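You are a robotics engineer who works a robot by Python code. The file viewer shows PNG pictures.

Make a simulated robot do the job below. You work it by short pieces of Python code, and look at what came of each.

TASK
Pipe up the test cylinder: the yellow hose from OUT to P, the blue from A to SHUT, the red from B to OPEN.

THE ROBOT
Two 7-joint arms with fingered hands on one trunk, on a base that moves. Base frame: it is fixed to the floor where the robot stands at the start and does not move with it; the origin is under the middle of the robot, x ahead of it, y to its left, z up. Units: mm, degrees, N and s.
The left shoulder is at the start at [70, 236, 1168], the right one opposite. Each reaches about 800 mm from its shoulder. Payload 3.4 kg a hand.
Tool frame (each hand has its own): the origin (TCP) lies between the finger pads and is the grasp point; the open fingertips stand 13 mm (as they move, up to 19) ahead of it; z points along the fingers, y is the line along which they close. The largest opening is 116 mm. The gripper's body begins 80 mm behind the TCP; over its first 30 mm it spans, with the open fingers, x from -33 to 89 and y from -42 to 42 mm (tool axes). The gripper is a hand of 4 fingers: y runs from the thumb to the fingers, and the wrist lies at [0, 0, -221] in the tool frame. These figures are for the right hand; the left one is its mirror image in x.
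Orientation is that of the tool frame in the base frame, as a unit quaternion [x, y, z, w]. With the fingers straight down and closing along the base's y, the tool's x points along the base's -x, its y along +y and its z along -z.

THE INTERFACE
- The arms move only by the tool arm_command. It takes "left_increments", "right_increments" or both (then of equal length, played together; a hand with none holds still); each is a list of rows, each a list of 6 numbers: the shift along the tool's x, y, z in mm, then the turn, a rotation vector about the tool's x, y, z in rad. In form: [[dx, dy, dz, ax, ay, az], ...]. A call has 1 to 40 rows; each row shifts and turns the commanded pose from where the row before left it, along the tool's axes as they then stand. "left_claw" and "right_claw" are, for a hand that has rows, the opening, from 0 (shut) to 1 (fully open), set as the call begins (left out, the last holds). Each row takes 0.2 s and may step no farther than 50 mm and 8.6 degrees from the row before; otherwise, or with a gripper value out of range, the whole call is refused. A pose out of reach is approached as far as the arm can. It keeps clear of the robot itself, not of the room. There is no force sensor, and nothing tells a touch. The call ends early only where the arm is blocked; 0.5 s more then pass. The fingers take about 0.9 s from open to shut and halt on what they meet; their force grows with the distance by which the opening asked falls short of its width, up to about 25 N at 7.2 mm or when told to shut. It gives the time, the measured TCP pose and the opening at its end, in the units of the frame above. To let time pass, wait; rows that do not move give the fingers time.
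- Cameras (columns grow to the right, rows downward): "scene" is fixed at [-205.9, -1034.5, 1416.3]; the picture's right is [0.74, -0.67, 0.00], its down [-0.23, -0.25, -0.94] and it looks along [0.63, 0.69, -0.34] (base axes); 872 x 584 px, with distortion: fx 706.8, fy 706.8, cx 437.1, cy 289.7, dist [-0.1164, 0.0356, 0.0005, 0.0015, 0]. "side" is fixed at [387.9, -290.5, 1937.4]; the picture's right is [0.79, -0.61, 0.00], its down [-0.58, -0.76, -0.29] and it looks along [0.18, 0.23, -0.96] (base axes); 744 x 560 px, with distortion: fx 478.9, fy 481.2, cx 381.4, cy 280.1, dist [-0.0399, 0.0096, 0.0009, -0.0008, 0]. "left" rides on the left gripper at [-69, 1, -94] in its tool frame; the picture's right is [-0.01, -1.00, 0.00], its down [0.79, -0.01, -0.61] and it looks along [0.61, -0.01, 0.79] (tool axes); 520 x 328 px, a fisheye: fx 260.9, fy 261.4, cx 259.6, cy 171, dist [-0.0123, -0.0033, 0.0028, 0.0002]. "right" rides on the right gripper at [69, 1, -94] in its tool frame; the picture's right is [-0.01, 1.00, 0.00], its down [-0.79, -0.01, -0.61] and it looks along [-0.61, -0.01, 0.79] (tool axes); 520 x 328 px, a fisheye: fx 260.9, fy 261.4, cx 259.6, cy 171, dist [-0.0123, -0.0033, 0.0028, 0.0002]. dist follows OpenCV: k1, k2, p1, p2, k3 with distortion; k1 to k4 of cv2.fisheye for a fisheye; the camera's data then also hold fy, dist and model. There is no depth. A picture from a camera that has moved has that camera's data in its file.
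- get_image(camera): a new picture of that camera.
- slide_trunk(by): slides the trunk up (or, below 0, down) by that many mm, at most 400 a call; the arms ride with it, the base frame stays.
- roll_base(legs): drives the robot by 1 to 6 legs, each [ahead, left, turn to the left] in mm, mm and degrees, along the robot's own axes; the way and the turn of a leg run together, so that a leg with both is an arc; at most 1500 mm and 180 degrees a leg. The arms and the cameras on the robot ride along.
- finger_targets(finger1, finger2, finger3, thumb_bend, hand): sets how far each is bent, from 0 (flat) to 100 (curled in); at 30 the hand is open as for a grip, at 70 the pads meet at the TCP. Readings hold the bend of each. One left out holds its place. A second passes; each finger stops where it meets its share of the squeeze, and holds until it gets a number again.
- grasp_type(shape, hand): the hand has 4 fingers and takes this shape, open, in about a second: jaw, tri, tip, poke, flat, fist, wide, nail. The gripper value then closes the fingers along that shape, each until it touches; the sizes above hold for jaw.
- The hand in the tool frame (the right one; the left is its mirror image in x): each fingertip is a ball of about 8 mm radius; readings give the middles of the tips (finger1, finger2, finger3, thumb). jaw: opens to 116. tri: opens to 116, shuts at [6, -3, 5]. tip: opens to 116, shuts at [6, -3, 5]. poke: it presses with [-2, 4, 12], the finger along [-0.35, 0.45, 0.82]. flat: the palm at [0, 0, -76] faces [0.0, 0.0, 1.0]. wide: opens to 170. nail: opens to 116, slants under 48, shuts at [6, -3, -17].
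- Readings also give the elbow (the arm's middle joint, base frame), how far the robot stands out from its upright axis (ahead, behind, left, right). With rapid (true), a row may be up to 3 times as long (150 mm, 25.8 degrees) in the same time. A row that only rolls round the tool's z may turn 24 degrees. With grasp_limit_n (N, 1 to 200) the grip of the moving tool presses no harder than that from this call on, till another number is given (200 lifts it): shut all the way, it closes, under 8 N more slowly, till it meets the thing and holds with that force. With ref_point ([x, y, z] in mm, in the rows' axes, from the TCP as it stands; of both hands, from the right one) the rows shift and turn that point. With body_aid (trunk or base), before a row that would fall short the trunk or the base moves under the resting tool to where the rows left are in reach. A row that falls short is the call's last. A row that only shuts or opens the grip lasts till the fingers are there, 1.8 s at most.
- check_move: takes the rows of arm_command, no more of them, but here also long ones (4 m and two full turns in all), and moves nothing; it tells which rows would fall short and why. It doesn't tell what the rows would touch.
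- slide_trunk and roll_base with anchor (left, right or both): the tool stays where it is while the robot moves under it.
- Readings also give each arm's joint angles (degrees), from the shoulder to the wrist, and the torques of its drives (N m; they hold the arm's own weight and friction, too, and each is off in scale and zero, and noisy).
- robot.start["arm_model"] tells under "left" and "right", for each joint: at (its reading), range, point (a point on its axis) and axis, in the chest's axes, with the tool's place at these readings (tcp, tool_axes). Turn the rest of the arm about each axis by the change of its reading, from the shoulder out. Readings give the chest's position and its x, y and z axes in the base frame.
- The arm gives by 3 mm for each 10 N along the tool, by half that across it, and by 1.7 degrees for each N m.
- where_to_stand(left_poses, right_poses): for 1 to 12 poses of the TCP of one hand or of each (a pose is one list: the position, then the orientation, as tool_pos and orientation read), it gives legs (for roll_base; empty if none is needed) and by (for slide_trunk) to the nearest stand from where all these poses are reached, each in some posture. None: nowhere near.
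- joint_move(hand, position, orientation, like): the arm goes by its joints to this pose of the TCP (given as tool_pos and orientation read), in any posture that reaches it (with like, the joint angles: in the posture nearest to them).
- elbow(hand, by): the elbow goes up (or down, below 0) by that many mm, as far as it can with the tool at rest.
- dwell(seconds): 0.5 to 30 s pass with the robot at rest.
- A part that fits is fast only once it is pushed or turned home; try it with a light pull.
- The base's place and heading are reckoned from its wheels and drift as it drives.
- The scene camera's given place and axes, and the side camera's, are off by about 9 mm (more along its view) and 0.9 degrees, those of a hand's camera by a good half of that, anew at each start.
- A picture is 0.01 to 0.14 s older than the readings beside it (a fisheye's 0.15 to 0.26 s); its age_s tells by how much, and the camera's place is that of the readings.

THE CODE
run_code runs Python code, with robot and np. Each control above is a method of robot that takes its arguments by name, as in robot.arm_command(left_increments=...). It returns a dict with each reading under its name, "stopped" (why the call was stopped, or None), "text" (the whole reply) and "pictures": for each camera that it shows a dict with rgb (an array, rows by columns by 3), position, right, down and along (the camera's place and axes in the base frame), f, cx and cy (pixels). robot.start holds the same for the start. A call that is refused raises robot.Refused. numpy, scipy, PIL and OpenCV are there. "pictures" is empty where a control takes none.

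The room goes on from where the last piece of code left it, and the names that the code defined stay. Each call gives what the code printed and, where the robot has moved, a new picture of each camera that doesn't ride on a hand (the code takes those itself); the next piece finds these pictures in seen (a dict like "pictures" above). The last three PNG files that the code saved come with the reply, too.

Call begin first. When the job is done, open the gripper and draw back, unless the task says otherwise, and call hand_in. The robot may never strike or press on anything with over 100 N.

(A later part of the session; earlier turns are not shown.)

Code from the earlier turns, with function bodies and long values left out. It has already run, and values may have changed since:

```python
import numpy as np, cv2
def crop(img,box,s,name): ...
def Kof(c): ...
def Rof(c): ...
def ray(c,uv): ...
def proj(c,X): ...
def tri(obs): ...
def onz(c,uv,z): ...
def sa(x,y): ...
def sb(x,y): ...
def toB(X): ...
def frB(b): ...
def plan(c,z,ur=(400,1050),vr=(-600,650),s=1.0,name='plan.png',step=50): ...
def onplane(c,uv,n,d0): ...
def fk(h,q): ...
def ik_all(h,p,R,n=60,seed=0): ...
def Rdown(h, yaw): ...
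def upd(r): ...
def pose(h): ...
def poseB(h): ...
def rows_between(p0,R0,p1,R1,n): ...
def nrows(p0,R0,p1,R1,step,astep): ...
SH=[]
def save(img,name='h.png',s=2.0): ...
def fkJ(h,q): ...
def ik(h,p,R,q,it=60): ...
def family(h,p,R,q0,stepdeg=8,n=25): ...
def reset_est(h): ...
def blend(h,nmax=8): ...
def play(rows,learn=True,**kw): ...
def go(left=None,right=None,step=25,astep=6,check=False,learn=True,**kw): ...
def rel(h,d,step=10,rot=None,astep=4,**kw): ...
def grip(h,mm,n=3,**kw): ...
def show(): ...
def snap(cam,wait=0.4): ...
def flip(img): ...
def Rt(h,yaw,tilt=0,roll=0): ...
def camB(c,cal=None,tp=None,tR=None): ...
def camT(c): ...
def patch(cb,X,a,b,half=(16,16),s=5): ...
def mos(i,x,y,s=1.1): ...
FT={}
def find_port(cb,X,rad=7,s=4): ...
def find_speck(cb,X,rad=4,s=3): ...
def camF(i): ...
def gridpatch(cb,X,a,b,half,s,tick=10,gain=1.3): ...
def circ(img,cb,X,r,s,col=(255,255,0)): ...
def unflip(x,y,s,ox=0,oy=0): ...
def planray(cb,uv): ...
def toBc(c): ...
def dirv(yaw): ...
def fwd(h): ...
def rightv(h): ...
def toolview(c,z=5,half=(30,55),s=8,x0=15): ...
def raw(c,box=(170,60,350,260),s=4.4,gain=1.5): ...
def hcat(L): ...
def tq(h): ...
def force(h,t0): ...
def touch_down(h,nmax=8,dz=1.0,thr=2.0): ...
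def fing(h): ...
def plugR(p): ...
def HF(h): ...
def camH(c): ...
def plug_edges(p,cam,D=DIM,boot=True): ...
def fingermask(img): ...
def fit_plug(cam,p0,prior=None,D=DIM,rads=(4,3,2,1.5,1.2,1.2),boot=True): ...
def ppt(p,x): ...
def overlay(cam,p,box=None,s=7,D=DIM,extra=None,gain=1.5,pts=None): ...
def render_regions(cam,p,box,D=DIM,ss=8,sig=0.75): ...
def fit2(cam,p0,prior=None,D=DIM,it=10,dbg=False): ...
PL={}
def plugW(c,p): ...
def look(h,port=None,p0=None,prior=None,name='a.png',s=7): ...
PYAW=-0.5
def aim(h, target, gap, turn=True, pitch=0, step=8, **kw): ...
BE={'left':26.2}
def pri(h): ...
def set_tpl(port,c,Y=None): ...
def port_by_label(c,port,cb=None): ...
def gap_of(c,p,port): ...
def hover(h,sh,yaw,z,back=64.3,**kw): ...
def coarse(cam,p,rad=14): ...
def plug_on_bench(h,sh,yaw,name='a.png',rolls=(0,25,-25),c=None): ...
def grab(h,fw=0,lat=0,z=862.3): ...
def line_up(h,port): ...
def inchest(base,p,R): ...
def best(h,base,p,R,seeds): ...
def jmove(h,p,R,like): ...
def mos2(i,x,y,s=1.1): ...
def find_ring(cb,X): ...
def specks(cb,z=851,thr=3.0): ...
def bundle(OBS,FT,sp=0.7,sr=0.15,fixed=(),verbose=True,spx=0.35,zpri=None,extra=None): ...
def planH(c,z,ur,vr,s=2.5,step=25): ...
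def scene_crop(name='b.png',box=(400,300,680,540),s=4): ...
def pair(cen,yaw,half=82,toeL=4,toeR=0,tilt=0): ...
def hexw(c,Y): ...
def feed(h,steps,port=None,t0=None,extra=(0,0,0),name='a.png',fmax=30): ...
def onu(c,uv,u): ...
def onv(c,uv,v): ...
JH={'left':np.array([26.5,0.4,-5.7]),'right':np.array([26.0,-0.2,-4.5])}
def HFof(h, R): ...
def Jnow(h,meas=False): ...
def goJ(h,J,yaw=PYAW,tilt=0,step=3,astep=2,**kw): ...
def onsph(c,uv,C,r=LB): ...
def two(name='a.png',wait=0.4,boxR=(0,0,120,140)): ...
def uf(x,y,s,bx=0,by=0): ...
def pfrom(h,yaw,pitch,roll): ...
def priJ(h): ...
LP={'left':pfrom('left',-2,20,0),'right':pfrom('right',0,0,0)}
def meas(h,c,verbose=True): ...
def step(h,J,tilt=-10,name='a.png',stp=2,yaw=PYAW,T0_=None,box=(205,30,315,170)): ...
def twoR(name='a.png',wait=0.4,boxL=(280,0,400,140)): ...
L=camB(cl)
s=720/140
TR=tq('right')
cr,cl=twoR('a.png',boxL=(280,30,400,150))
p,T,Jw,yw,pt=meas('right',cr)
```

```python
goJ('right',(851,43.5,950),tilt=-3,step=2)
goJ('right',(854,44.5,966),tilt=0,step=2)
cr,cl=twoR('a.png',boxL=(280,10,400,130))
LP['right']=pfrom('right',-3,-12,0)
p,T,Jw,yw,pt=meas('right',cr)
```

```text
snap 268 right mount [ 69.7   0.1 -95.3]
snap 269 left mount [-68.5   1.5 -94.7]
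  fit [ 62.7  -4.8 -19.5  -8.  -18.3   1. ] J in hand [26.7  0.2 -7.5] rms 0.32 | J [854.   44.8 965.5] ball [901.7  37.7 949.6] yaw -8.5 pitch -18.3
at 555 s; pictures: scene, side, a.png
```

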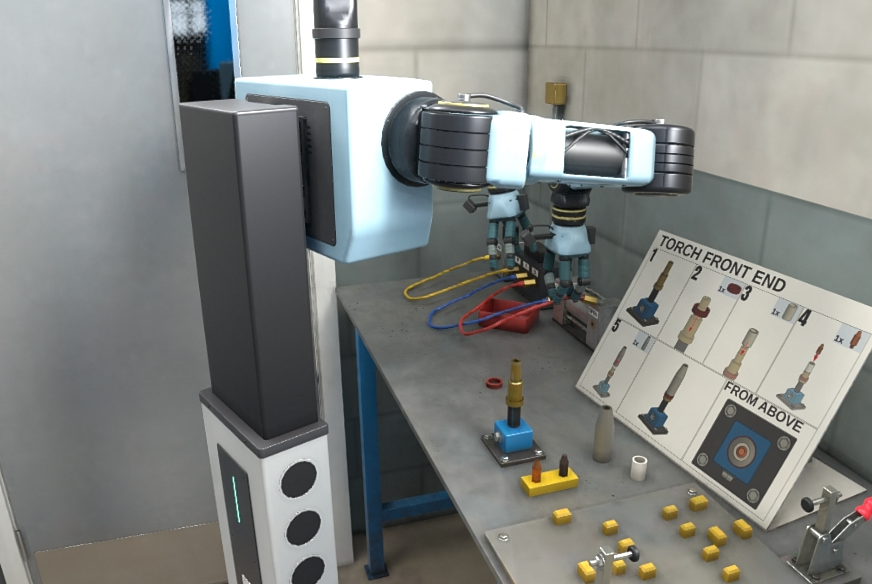

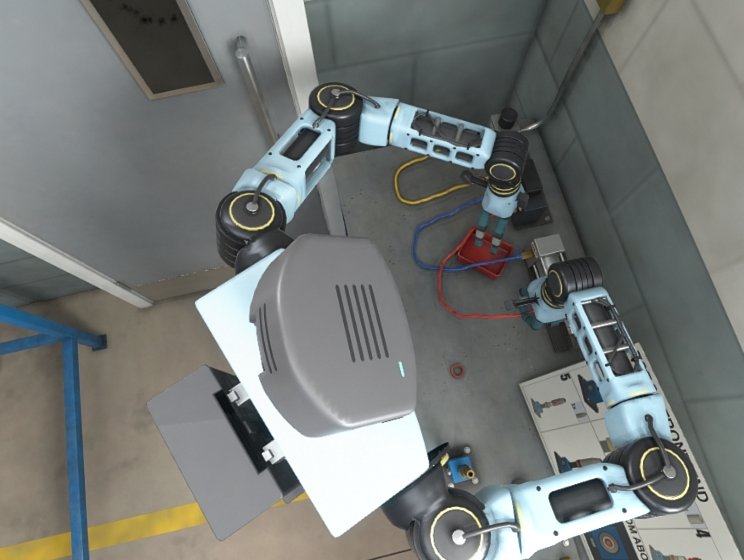

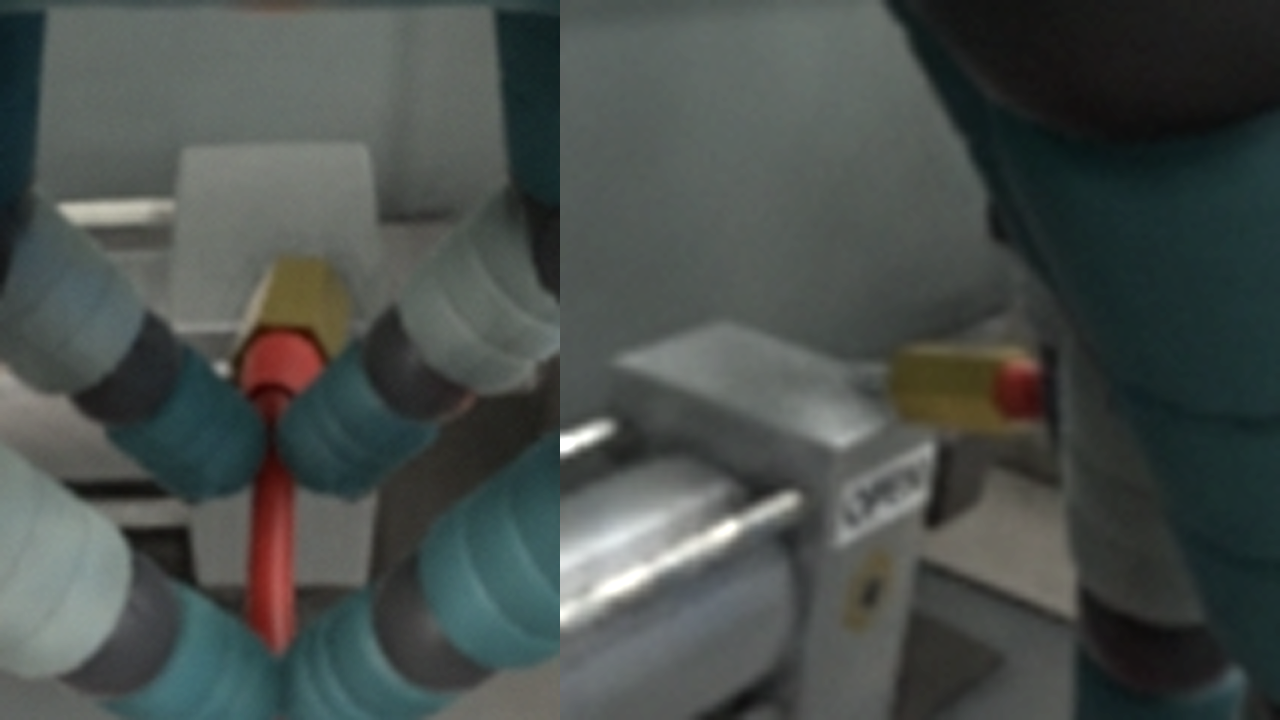

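```python
goJ('right',(853.5,26,959),step=3)
goJ('right',(863,28.5,959),step=3)
c=snap('right',0.3); LP['right']=pfrom('right',14,-9,0); p,T,Jw,yw,pt=meas('right',c)
goJ('right',(861,41,959),step=3)
goJ('right',(862.5,54,959),step=3)
goJ('right',(855,56.5,959),step=3)
c2=snap('right',0.3); LP['right']=pfrom('right',-15,-9,0); p,T,Jw,yw,pt=meas('right',c2)
goJ('right',(852.5,44,957),step=3)
c3=snap('right',0.3); LP['right']=pfrom('right',-2,-8,0); p,T,Jw,yw,pt=meas('right',c3)
save(hcat([raw(x,(205,55,315,195),4,1.4) for x in (c,c2,c3)]),'a.png',1)
print(find_port(camB(c2),np.array([890,43,905.]),6))
```

```text
snap 270 right mount [ 69.    1.6 -94.5]
  fit [ 63.5   2.  -18.    2.8 -15.   10.2] J in hand [26.5  0.1 -8.1] rms 0.28 | J [862.8  28.7 957.9] ball [911.9  30.7 944.8] yaw 2.3 pitch -15.0
snap 271 right mount [ 69.5   0.3 -95.2]
  fit [ 62.3  -4.3 -19.4  -8.7 -20.  -17.5] J in hand [26.8  1.1 -6.3] rms 0.53 | J [855.1  57.7 959.7] ball [902.2  50.1 942.3] yaw -9.2 pitch -20.0
snap 272 right mount [ 69.2   1.2 -96.5]
  fit [ 64.8   0.4 -11.2   0.3  -4.7   0.2] J in hand [26.6  0.2 -8.1] rms 0.30 | J [852.4  44.3 955.9] ball [903.1  44.2 951.8] yaw -0.2 pitch -4.7
(array([241.8, 175.5]), np.float32(0.39816067), array([890. ,  40.9, 899.9]))
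at 564 s; pictures: scene, side, a.png
```

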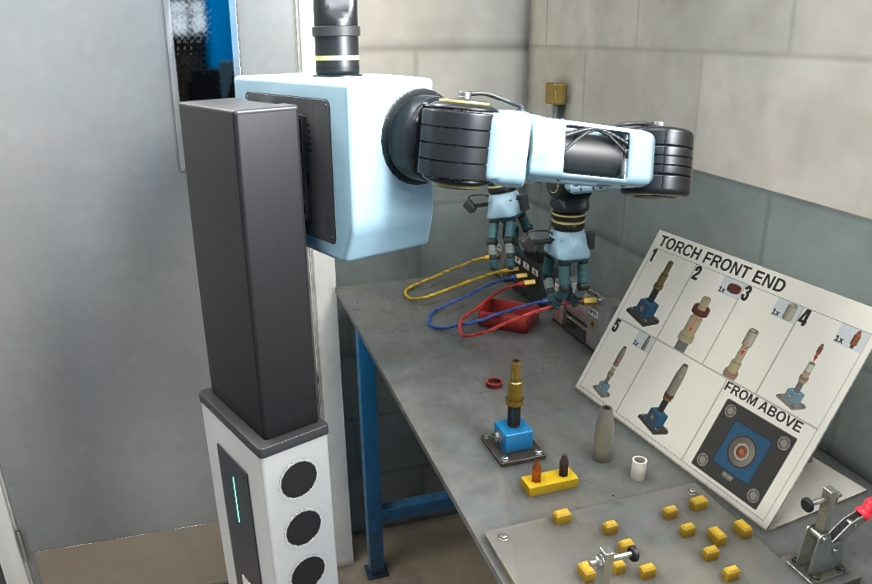

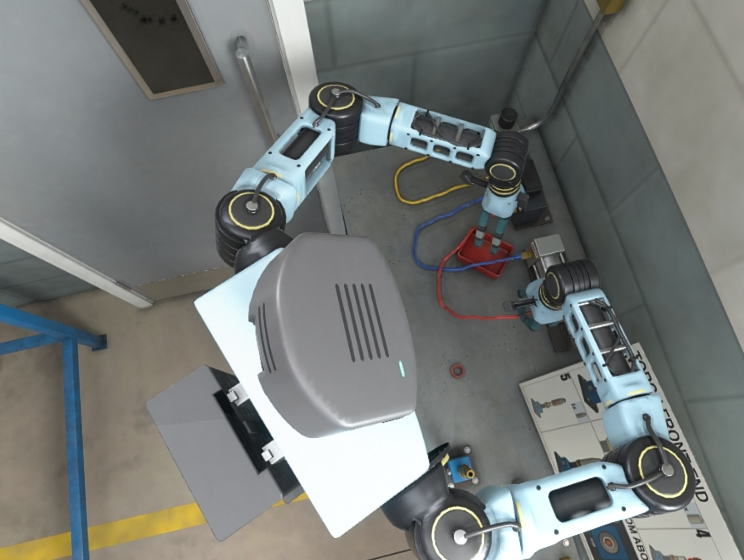

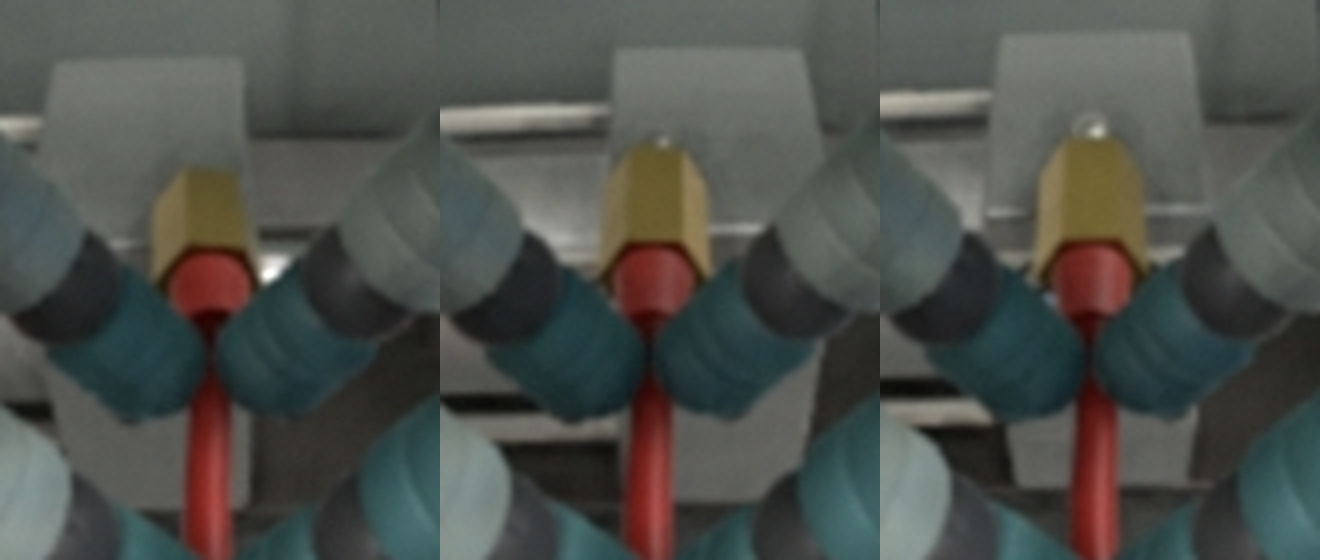

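```python
goJ('right',(854,44,969),step=2)
cr,cl=twoR('a.png',wait=0.8,boxL=(280,10,400,130))
p,T,Jw,yw,pt=meas('right',cr)
```

```text
snap 273 right mount [ 69.3   1.2 -94.8]
snap 274 left mount [-68.1   1.4 -93.7]
  fit [ 64.6  -0.2 -13.6  -0.5  -7.9 -25.8] J in hand [26.6  0.1 -8.4] rms 0.26 | J [853.9  44.2 967.6] ball [904.3  43.4 960.6] yaw -1.0 pitch -7.9
at 566 s; pictures: scene, side, a.png
```

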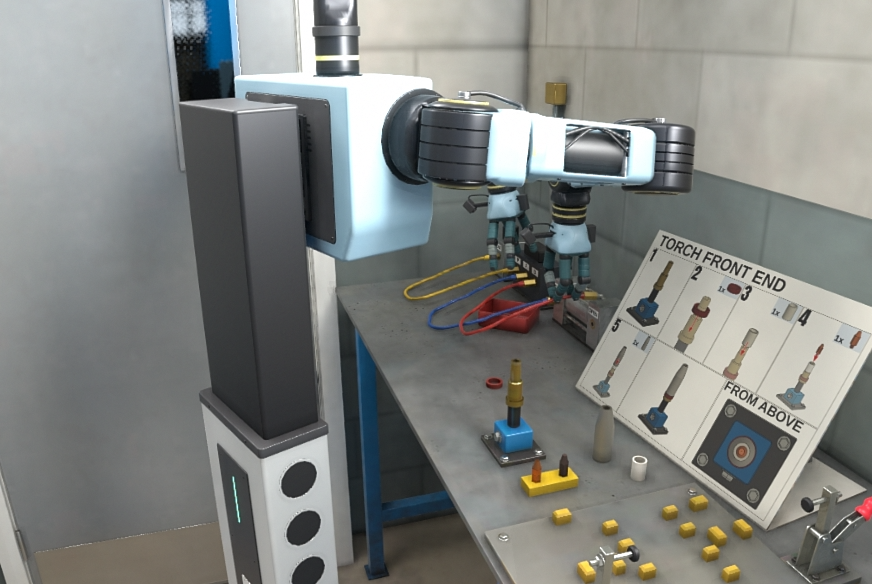

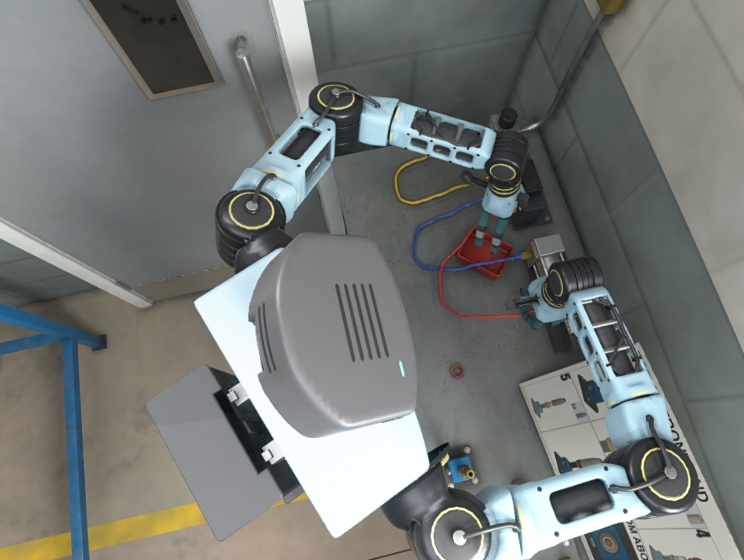

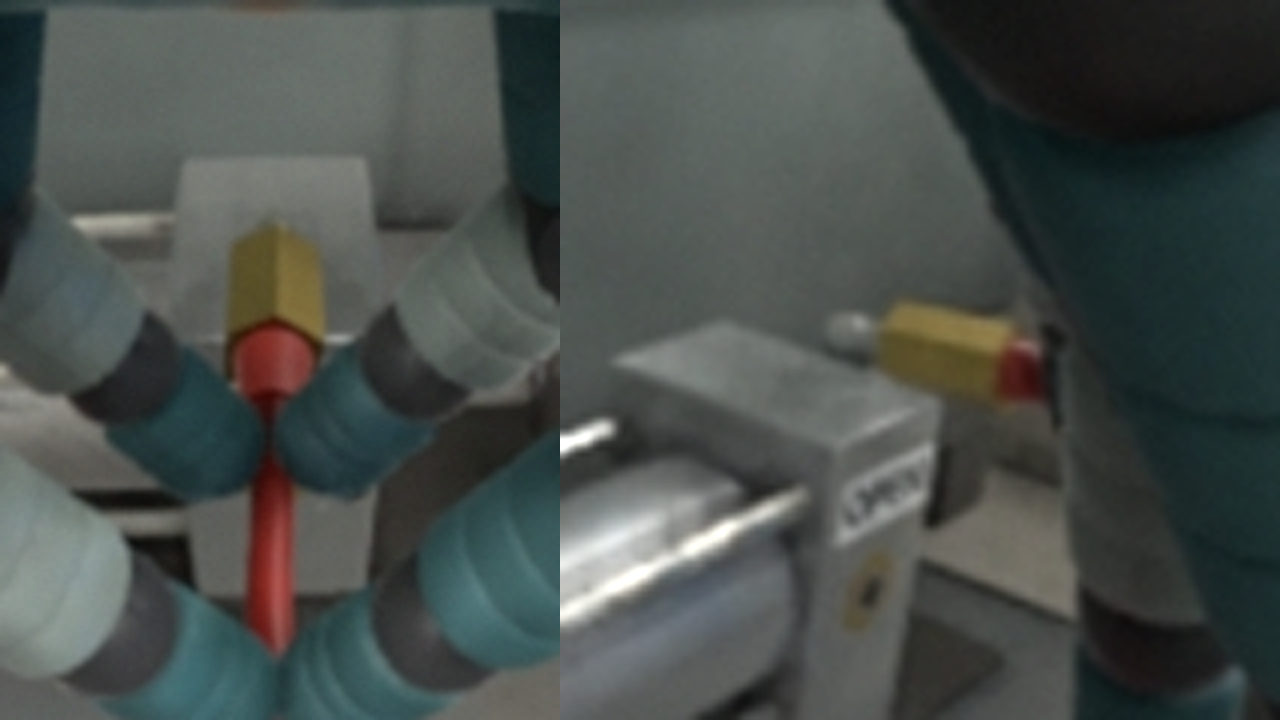

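```python
JH['right']=np.array([26.6,0.1,-8.3])
goJ('right',(818,43.5,965),tilt=4,step=3,learn=True)
goJ('right',(815,43.5,906),tilt=8,step=4,learn=True)
c=snap('right',0.4); p,T,Jw,yw,pt=meas('right',c)
PL['right']=p.copy(); BE['right']=26.6
FT['OPEN']=np.array([889.3,43.5,906.])
print(find_port(camB(c),FT['OPEN'],7))
r=look('right','OPEN',prior=pri('right'))
show()
```

```text
snap 275 right mount [ 69.4   0.8 -95.2]
  fit [ 64.6   0.5 -13.9   0.2  -8.3 -20.6] J in hand [26.7  0.3 -8.4] rms 0.27 | J [815.2  43.7 905.8] ball [866.   43.4 905.5] yaw -0.3 pitch -0.3
(array([261.5, 248.5]), np.float32(0.9473325), array([889.3,  43. , 904.6]))
snap 276 right mount [ 69.4   0.8 -95.2]
plug in hand [ 64.6   0.5 -13.9   0.2  -8.2 -20.4] bootend [26.7  0.3 -8.4] rms 0.28 | world sh [853.4  43.5 905.7] tip [869.4  43.5 905.6] yaw -0.3 pitch -0.2
port OPEN seen-known [ 0.  -0.5 -1.4] score 0.95 tip-port [-19.9   0.5   0.9]
left est [815.2 244.7 989.8] meas-est [-0.2  0.2  0.2] x [0.693, -0.69, 0.208] z [0.145, -0.149, -0.978] op 115.9 elb [ 506.1  408.4 1224.7] q [70.9, 35.8, -80.1, 89.1, 77.7, -76.5, -104.7]
right est [787.6  43.6 910.4] meas-est [ 0.4 -0.  -0.9] x [-0.99, 0.01, -0.139] z [0.139, 0.001, -0.99] op 0.0 elb [ 786.3 -238.1 1244.1] q [80.2, 25.9, -109.3, 102.4, 67.0, -71.1, 15.7]
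chest [ 369.1  -46.1 1299.1] t 573.6
at 574 s; pictures: scene, side, a.png
```

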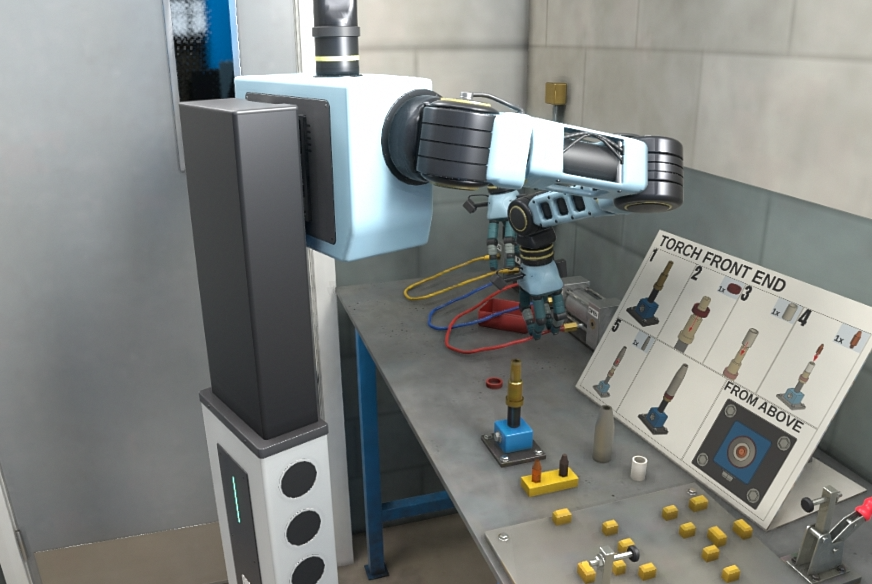

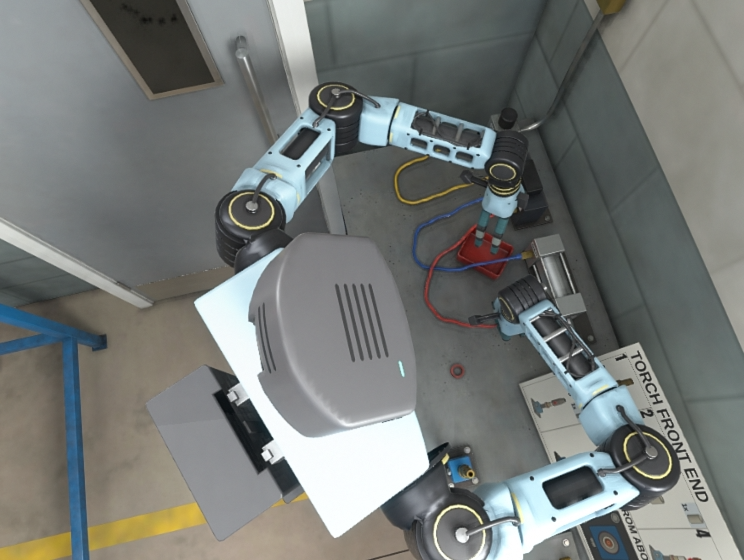

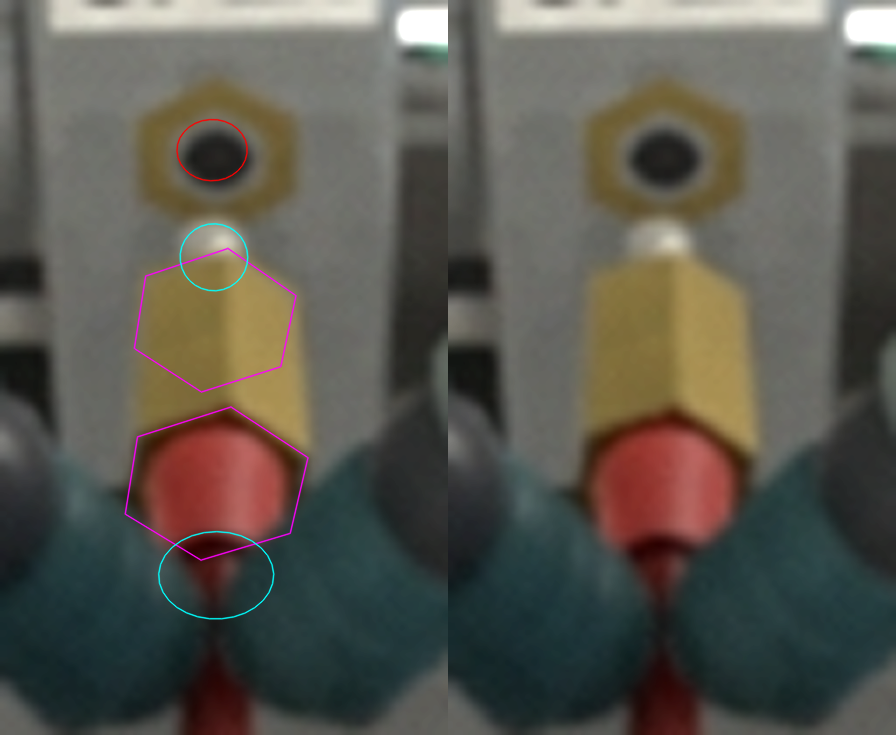

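```python
FT['OPEN']=np.array([889.3,43.0,904.6])
set_tpl('OPEN',SH[-1],FT['OPEN'])
rel('right',dirv(PYAW)*9+np.array([0,-0.4,-1.0]),step=3,learn=False)
T0=feed('right',[4,4,3,3,3],'OPEN',fmax=14)
```

```text
snap 277 right mount [ 69.   -0.5 -94.7]
  cmd [800.6  43.1 909.4] m-c [ 0.8 -0.6 -0.8] plug [ 64.6   0.7 -13.7   0.6  -8.1 -18.3] yw 0.1 pt -0.1 F [0. 0. 0.] gap 25.0 [0.  0.5 1.3] 0.98 op 0.0
snap 278 right mount [ 67.3   0.7 -94.5]
  cmd [804.6  43.1 909.4] m-c [-1.  -0.5 -0.8] plug [ 64.6   0.7 -13.7   0.5  -7.9 -18.5] yw -0.0 pt 0.1 F [ 1.1  1.7 -2.8] gap 21.0 [0.  0.1 1.5] 0.98 op 0.0
snap 279 right mount [ 70.1   0.8 -95. ]
  cmd [807.6  43.1 909.4] m-c [ 2.1 -0.4 -0.7] plug [ 64.6   0.7 -13.6   0.7  -7.8 -17.7] yw 0.2 pt 0.2 F [ 0.5 -0.8  0.1] gap 18.1 [0.  0.4 1.6] 0.96 op 0.0
snap 280 right mount [ 69.2  -1.8 -96.5]
  cmd [810.6  43.  909.4] m-c [ 0.2  1.2 -2.1] plug [ 64.5   0.7 -13.8   0.5  -8.3 -17.3] yw -0.0 pt -0.3 F [ 0.3 -0.7 -0.6] gap 15.9 [0.  0.3 1.7] 0.97 op 0.0
snap 281 right mount [ 69.3   1.  -93.6]
  cmd [813.6  43.  909.4] m-c [ 0.1 -0.3  0.2] plug [ 64.5   1.2 -14.1   1.3  -8.4 -18.3] yw 0.8 pt -0.4 F [-3.2 -1.6  0.9] gap 12.4 [0.  0.5 1.2] 0.96 op 0.0
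at 580 s; pictures: scene, side, a.png
```

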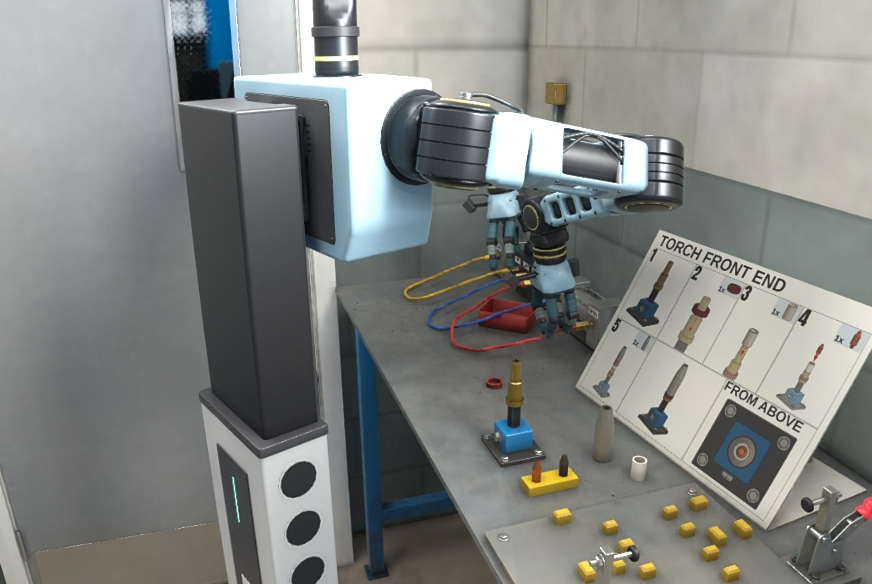

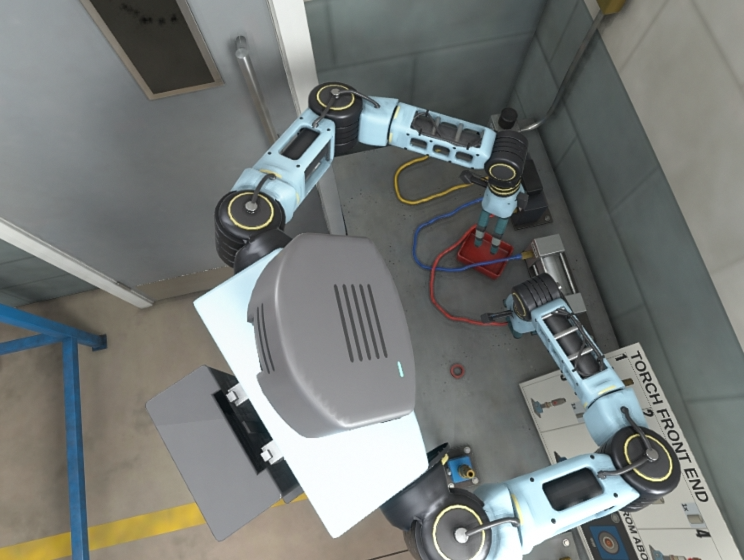

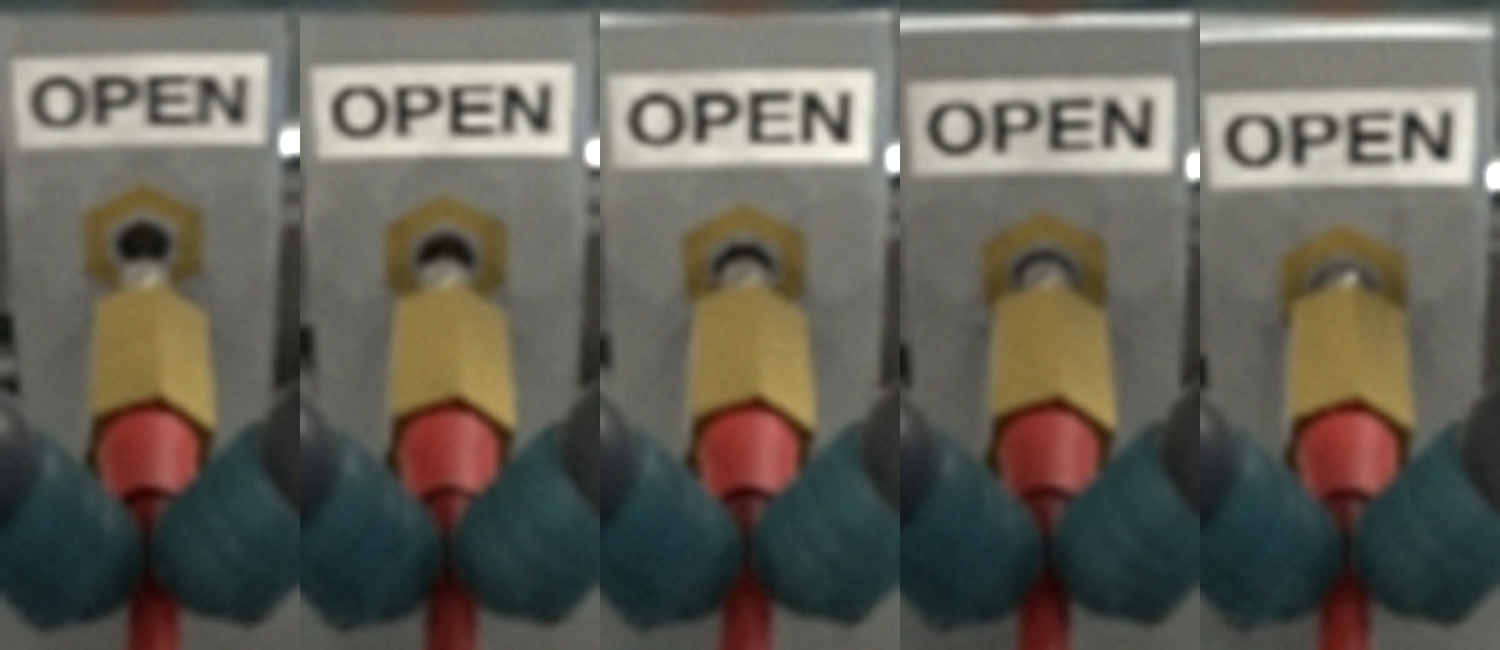

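```python
T0=feed('right',[3,3,3,3,2,2,2],'OPEN',T0,extra=(0,0.4,0),fmax=24)
```

```text
snap 282 right mount [ 68.8   0.8 -93.9]
  cmd [816.6  43.4 909.4] m-c [-1.5 -0.3  0. ] plug [ 64.6   0.5 -14.    0.4  -7.7 -18. ] yw -0.1 pt 0.3 F [-5.7 -0.1 -1.6] gap 10.7 [ 0.  -0.   2.3] 0.95 op 0.0
snap 283 right mount [ 69.    2.  -95.4]
  cmd [819.6  43.4 909.4] m-c [-1.1 -0.6 -0.6] plug [ 64.6   0.1 -14.   -0.2  -7.6 -19.7] yw -0.7 pt 0.3 F [-4.   1.1 -1.8] gap 7.7 [ 0.  -0.4  2.3] 0.94 op 0.0
snap 284 right mount [ 69.2   0.8 -95. ]
  cmd [822.6  43.3 909.4] m-c [-2.7  0.3  0. ] plug [ 64.5   0.2 -14.9   0.2  -8.5 -19.4] yw -0.3 pt -0.5 F [-7.9 -1.4  1. ] gap 6.0 [ 0.  -0.3  2.2] 0.94 op 0.0
snap 285 right mount [ 68.5  -0.7 -94.7]
  cmd [825.6  43.3 909.4] m-c [-4.2  1.3 -0.3] plug [ 64.4   0.1 -14.7  -0.1  -7.8 -20.1] yw -0.7 pt 0.2 F [-11.8  -1.    1. ] gap 3.9 [ 0.  -0.5  3.1] 0.90 op 0.0
snap 286 right mount [ 69.1   1.2 -96.3]
  cmd [827.6  43.3 909.4] m-c [-5.6  0.4 -0.6] plug [ 64.5  -0.2 -14.5  -0.3  -7.3 -19.7] yw -0.8 pt 0.7 F [-14.8   0.2  -1.4] gap 3.6 [ 0.  -0.9  4.4] 0.88 op 0.0
snap 287 right mount [ 67.9   1.5 -93.5]
  cmd [829.6  43.3 909.4] m-c [-4.2 -0.4  1.6] plug [ 64.4   0.  -16.   -0.   -9.2 -21.2] yw -0.5 pt -1.3 F [-11.6   1.3  -2.2] gap 1.2 [ 0.  -0.8  2.8] 0.90 op 0.0
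snap 288 right mount [ 69.5   1.6 -94.8]
  cmd [831.6  43.3 909.4] m-c [-5.  -0.   0.3] plug [ 64.    0.4 -17.3   0.6 -12.6 -20.2] yw 0.1 pt -4.6 F [-14.6   0.7  -1.8] gap 3.2 [ 0.  -0.5  3.7] 0.89 op 0.0
at 585 s; pictures: scene, side, a.png
```

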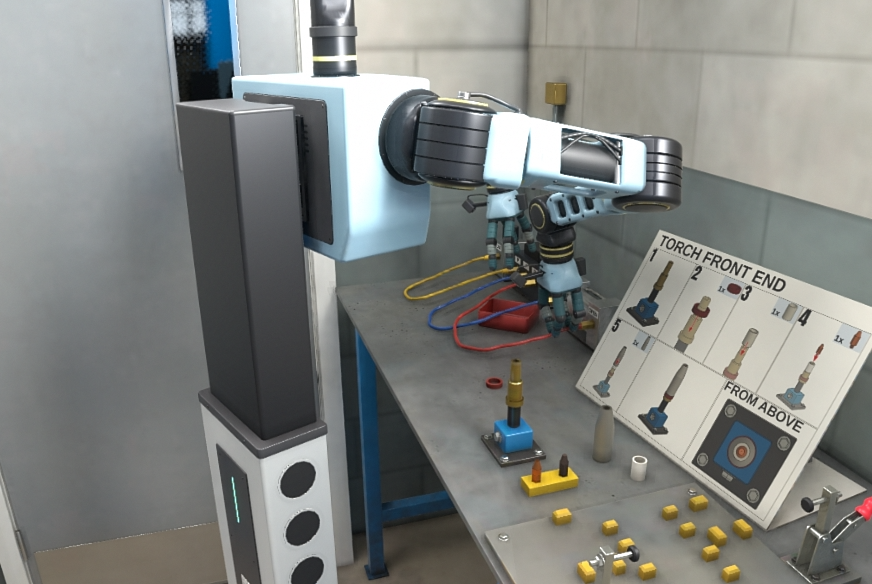

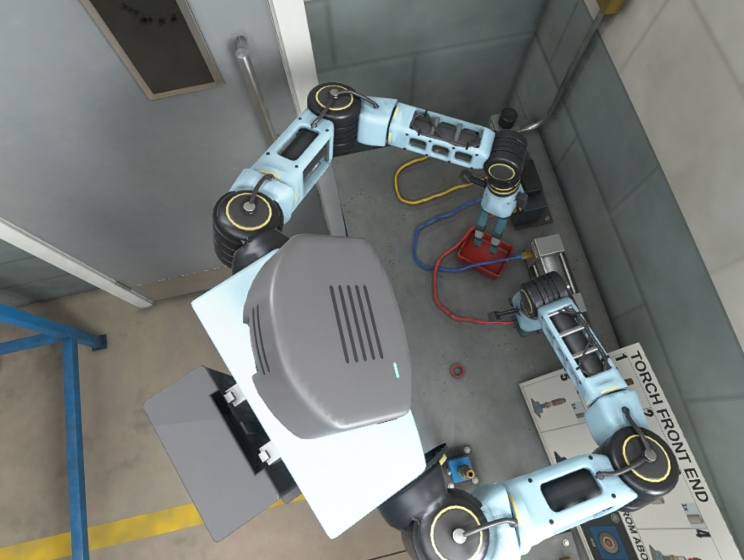

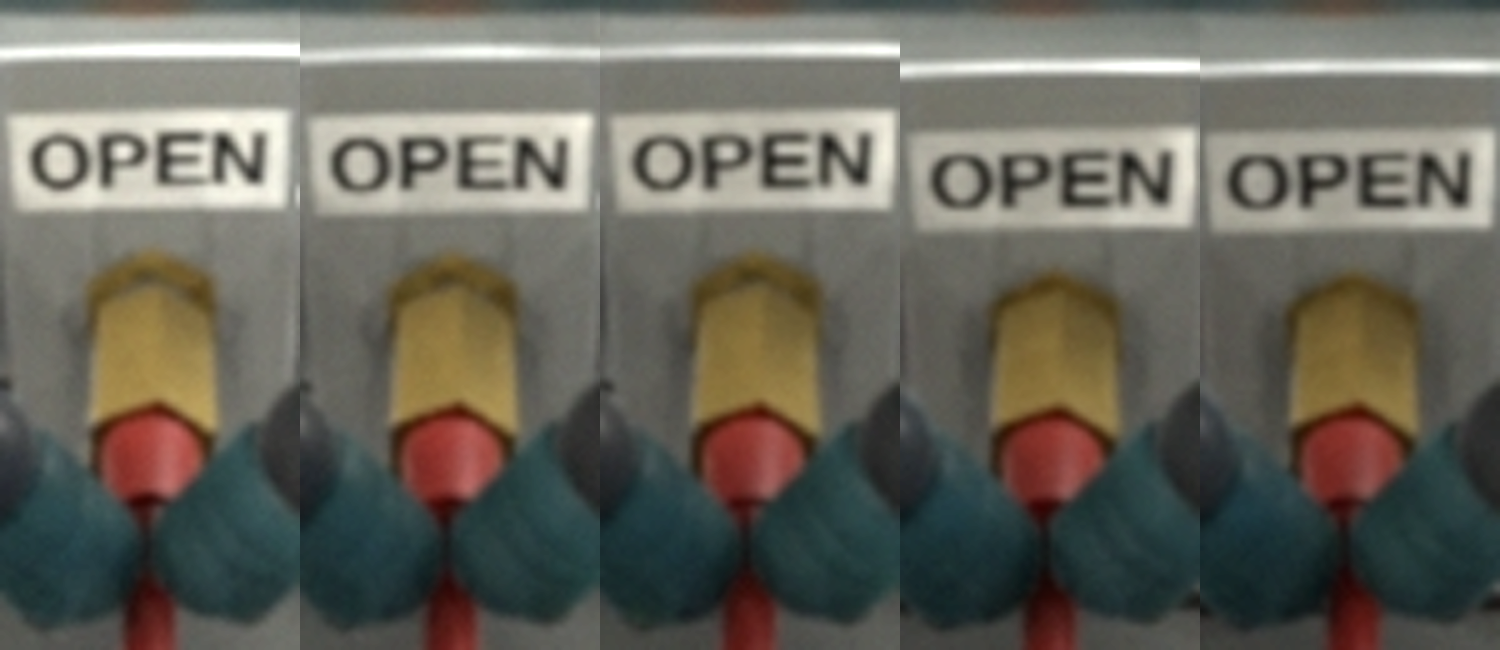

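```python
T0=feed('right',[2,-7,-4,-4,-3],'OPEN',T0,fmax=26)
```

```text
snap 289 right mount [ 69.6   1.7 -93.8]
  cmd [833.6  43.2 909.4] m-c [-6.3 -0.5  0.5] plug [ 63.8   0.5 -18.1   1.  -13.5 -18.5] yw 0.5 pt -5.5 F [-17.7  -1.8   0.9] gap 2.9 [ 0.  -0.3  4. ] 0.85 op 0.0
snap 290 right mount [ 70.   -0.3 -93.7]
  cmd [826.6  43.3 909.4] m-c [-0.1 -0.2  1.3] plug [ 63.7   0.8 -17.5   1.1 -13.8 -18.1] yw 0.6 pt -5.8 F [-6.8  0.7 -0.7] gap 5.1 [ 0. -0.  1.] 0.96 op 0.0
snap 291 right mount [ 68.8  -0.8 -94.5]
  cmd [822.6  43.3 909.4] m-c [ 1.4 -0.6  0.6] plug [ 63.7   1.2 -17.    1.4 -14.6 -17.1] yw 0.8 pt -6.6 F [ 1.3  1.8 -2. ] gap 6.9 [ 0.   0.5 -0.3] 0.96 op 0.0
snap 292 right mount [ 69.1  -0.5 -93.6]
  cmd [818.6  43.4 909.4] m-c [ 5.4 -0.9  0.7] plug [ 63.7   1.2 -16.3   1.2 -14.4 -17.7] yw 0.6 pt -6.4 F [ 6.6  1.6 -2.2] gap 7.6 [ 0.   0.7 -2. ] 0.93 op 0.0
snap 293 right mount [ 68.8   1.2 -94.6]
  cmd [815.6  43.4 909.4] m-c [ 7.6 -1.8  0.7] plug [ 63.7   1.6 -15.9   1.7 -14.6 -17.3] yw 1.1 pt -6.6 F [11.9 -0.1 -1. ] gap 8.7 [ 0.   1.3 -3. ] 0.90 op 0.0
at 590 s; pictures: scene, side, a.png
```

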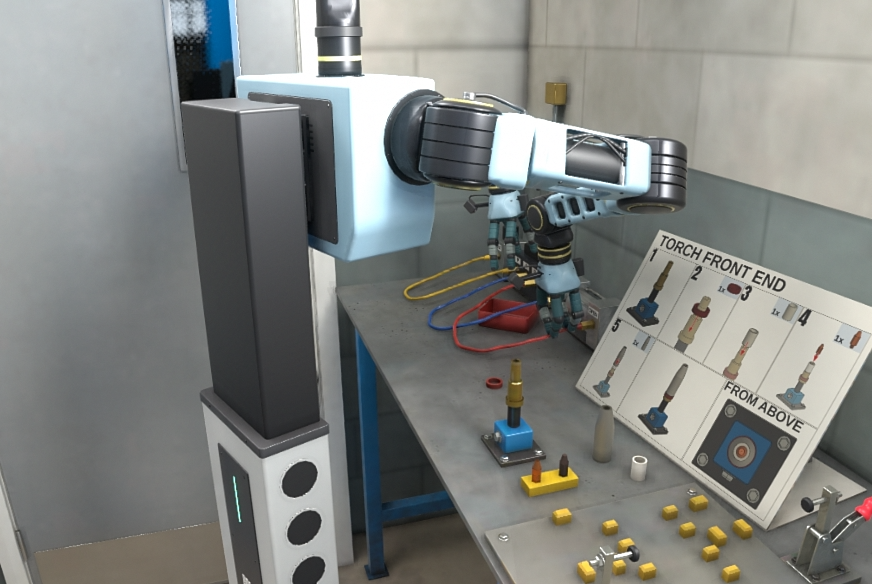

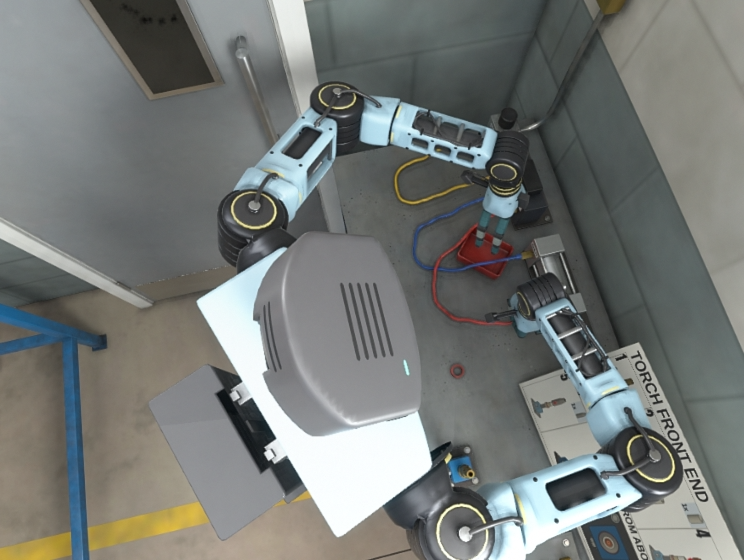

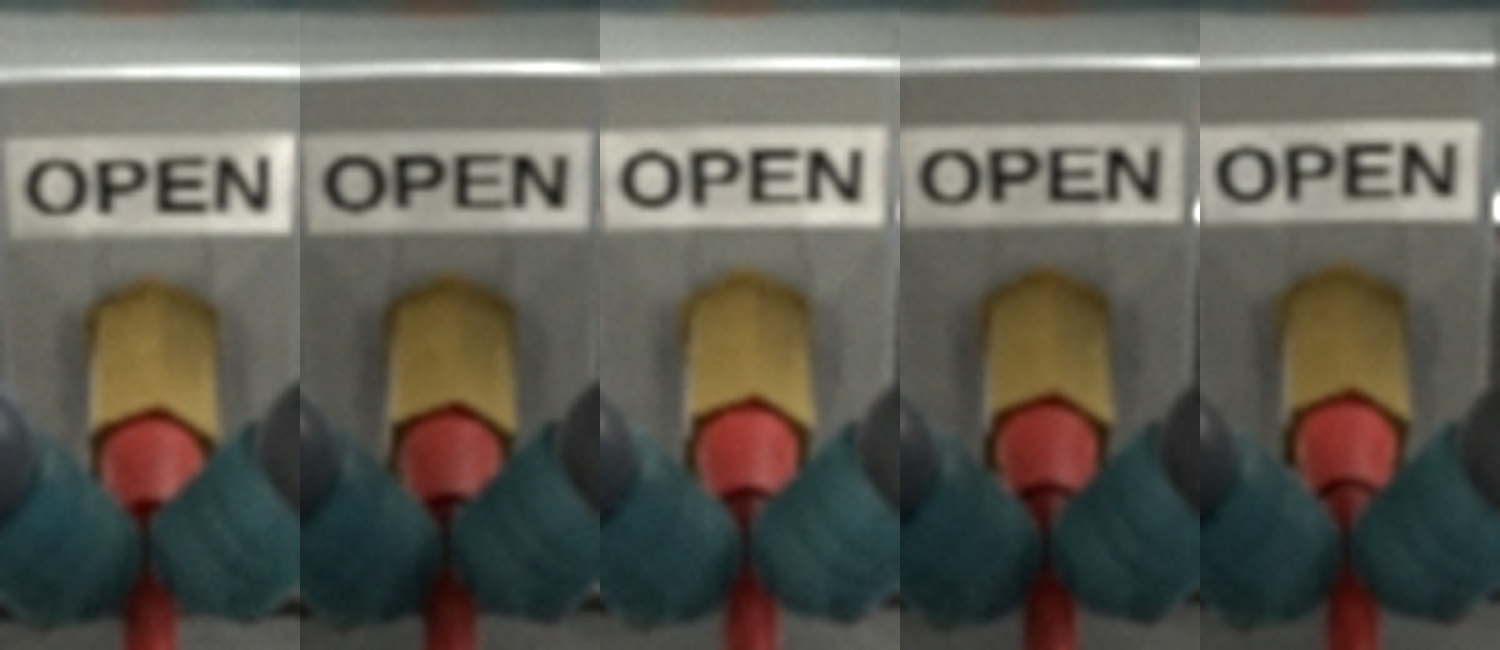

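```python
rel('right',dirv(PYAW)*7.7,step=3,learn=False)
grip('right',22,n=4,learn=False)
rel('right',(-3,0,50))
go(right=(np.array([810,60,1000.]),Rt('right',55,15,0)),right_claw=1.0,step=12)
show()
cr=snap('right',0.5); cl=snap('left',0)
save(raw(cr,(0,0,520,328),2.4,1.4),'a.png',1)
save(raw(cl,(0,0,520,328),2.4,1.4),'b.png',1)
scene_crop('c.png',(395,235,625,400),6)
```

```text
left est [815.1 244.5 989.9] meas-est [-0.5 -0.6  0.3] x [0.693, -0.69, 0.209] z [0.145, -0.151, -0.978] op 115.9 elb [ 503.   409.6 1224.3] q [71.0, 35.8, -79.8, 89.2, 77.7, -76.9, -104.6]
right est [ 810.1   60.1 1000.1] meas-est [0.4 0.4 0.6] x [-0.554, -0.791, -0.261] z [0.15, 0.213, -0.965] op 114.8 elb [ 786.5 -285.3 1284.5] q [88.9, 36.2, -103.4, 112.0, 72.5, -66.5, -43.3]
chest [ 368.   -47.  1295.7] t 596.6
snap 294 right mount [ 69.    0.2 -94.7]
snap 295 left mount [-67.9   0.6 -93.9]
at 597 s; pictures: scene, side, a.png, b.png, c.png
```

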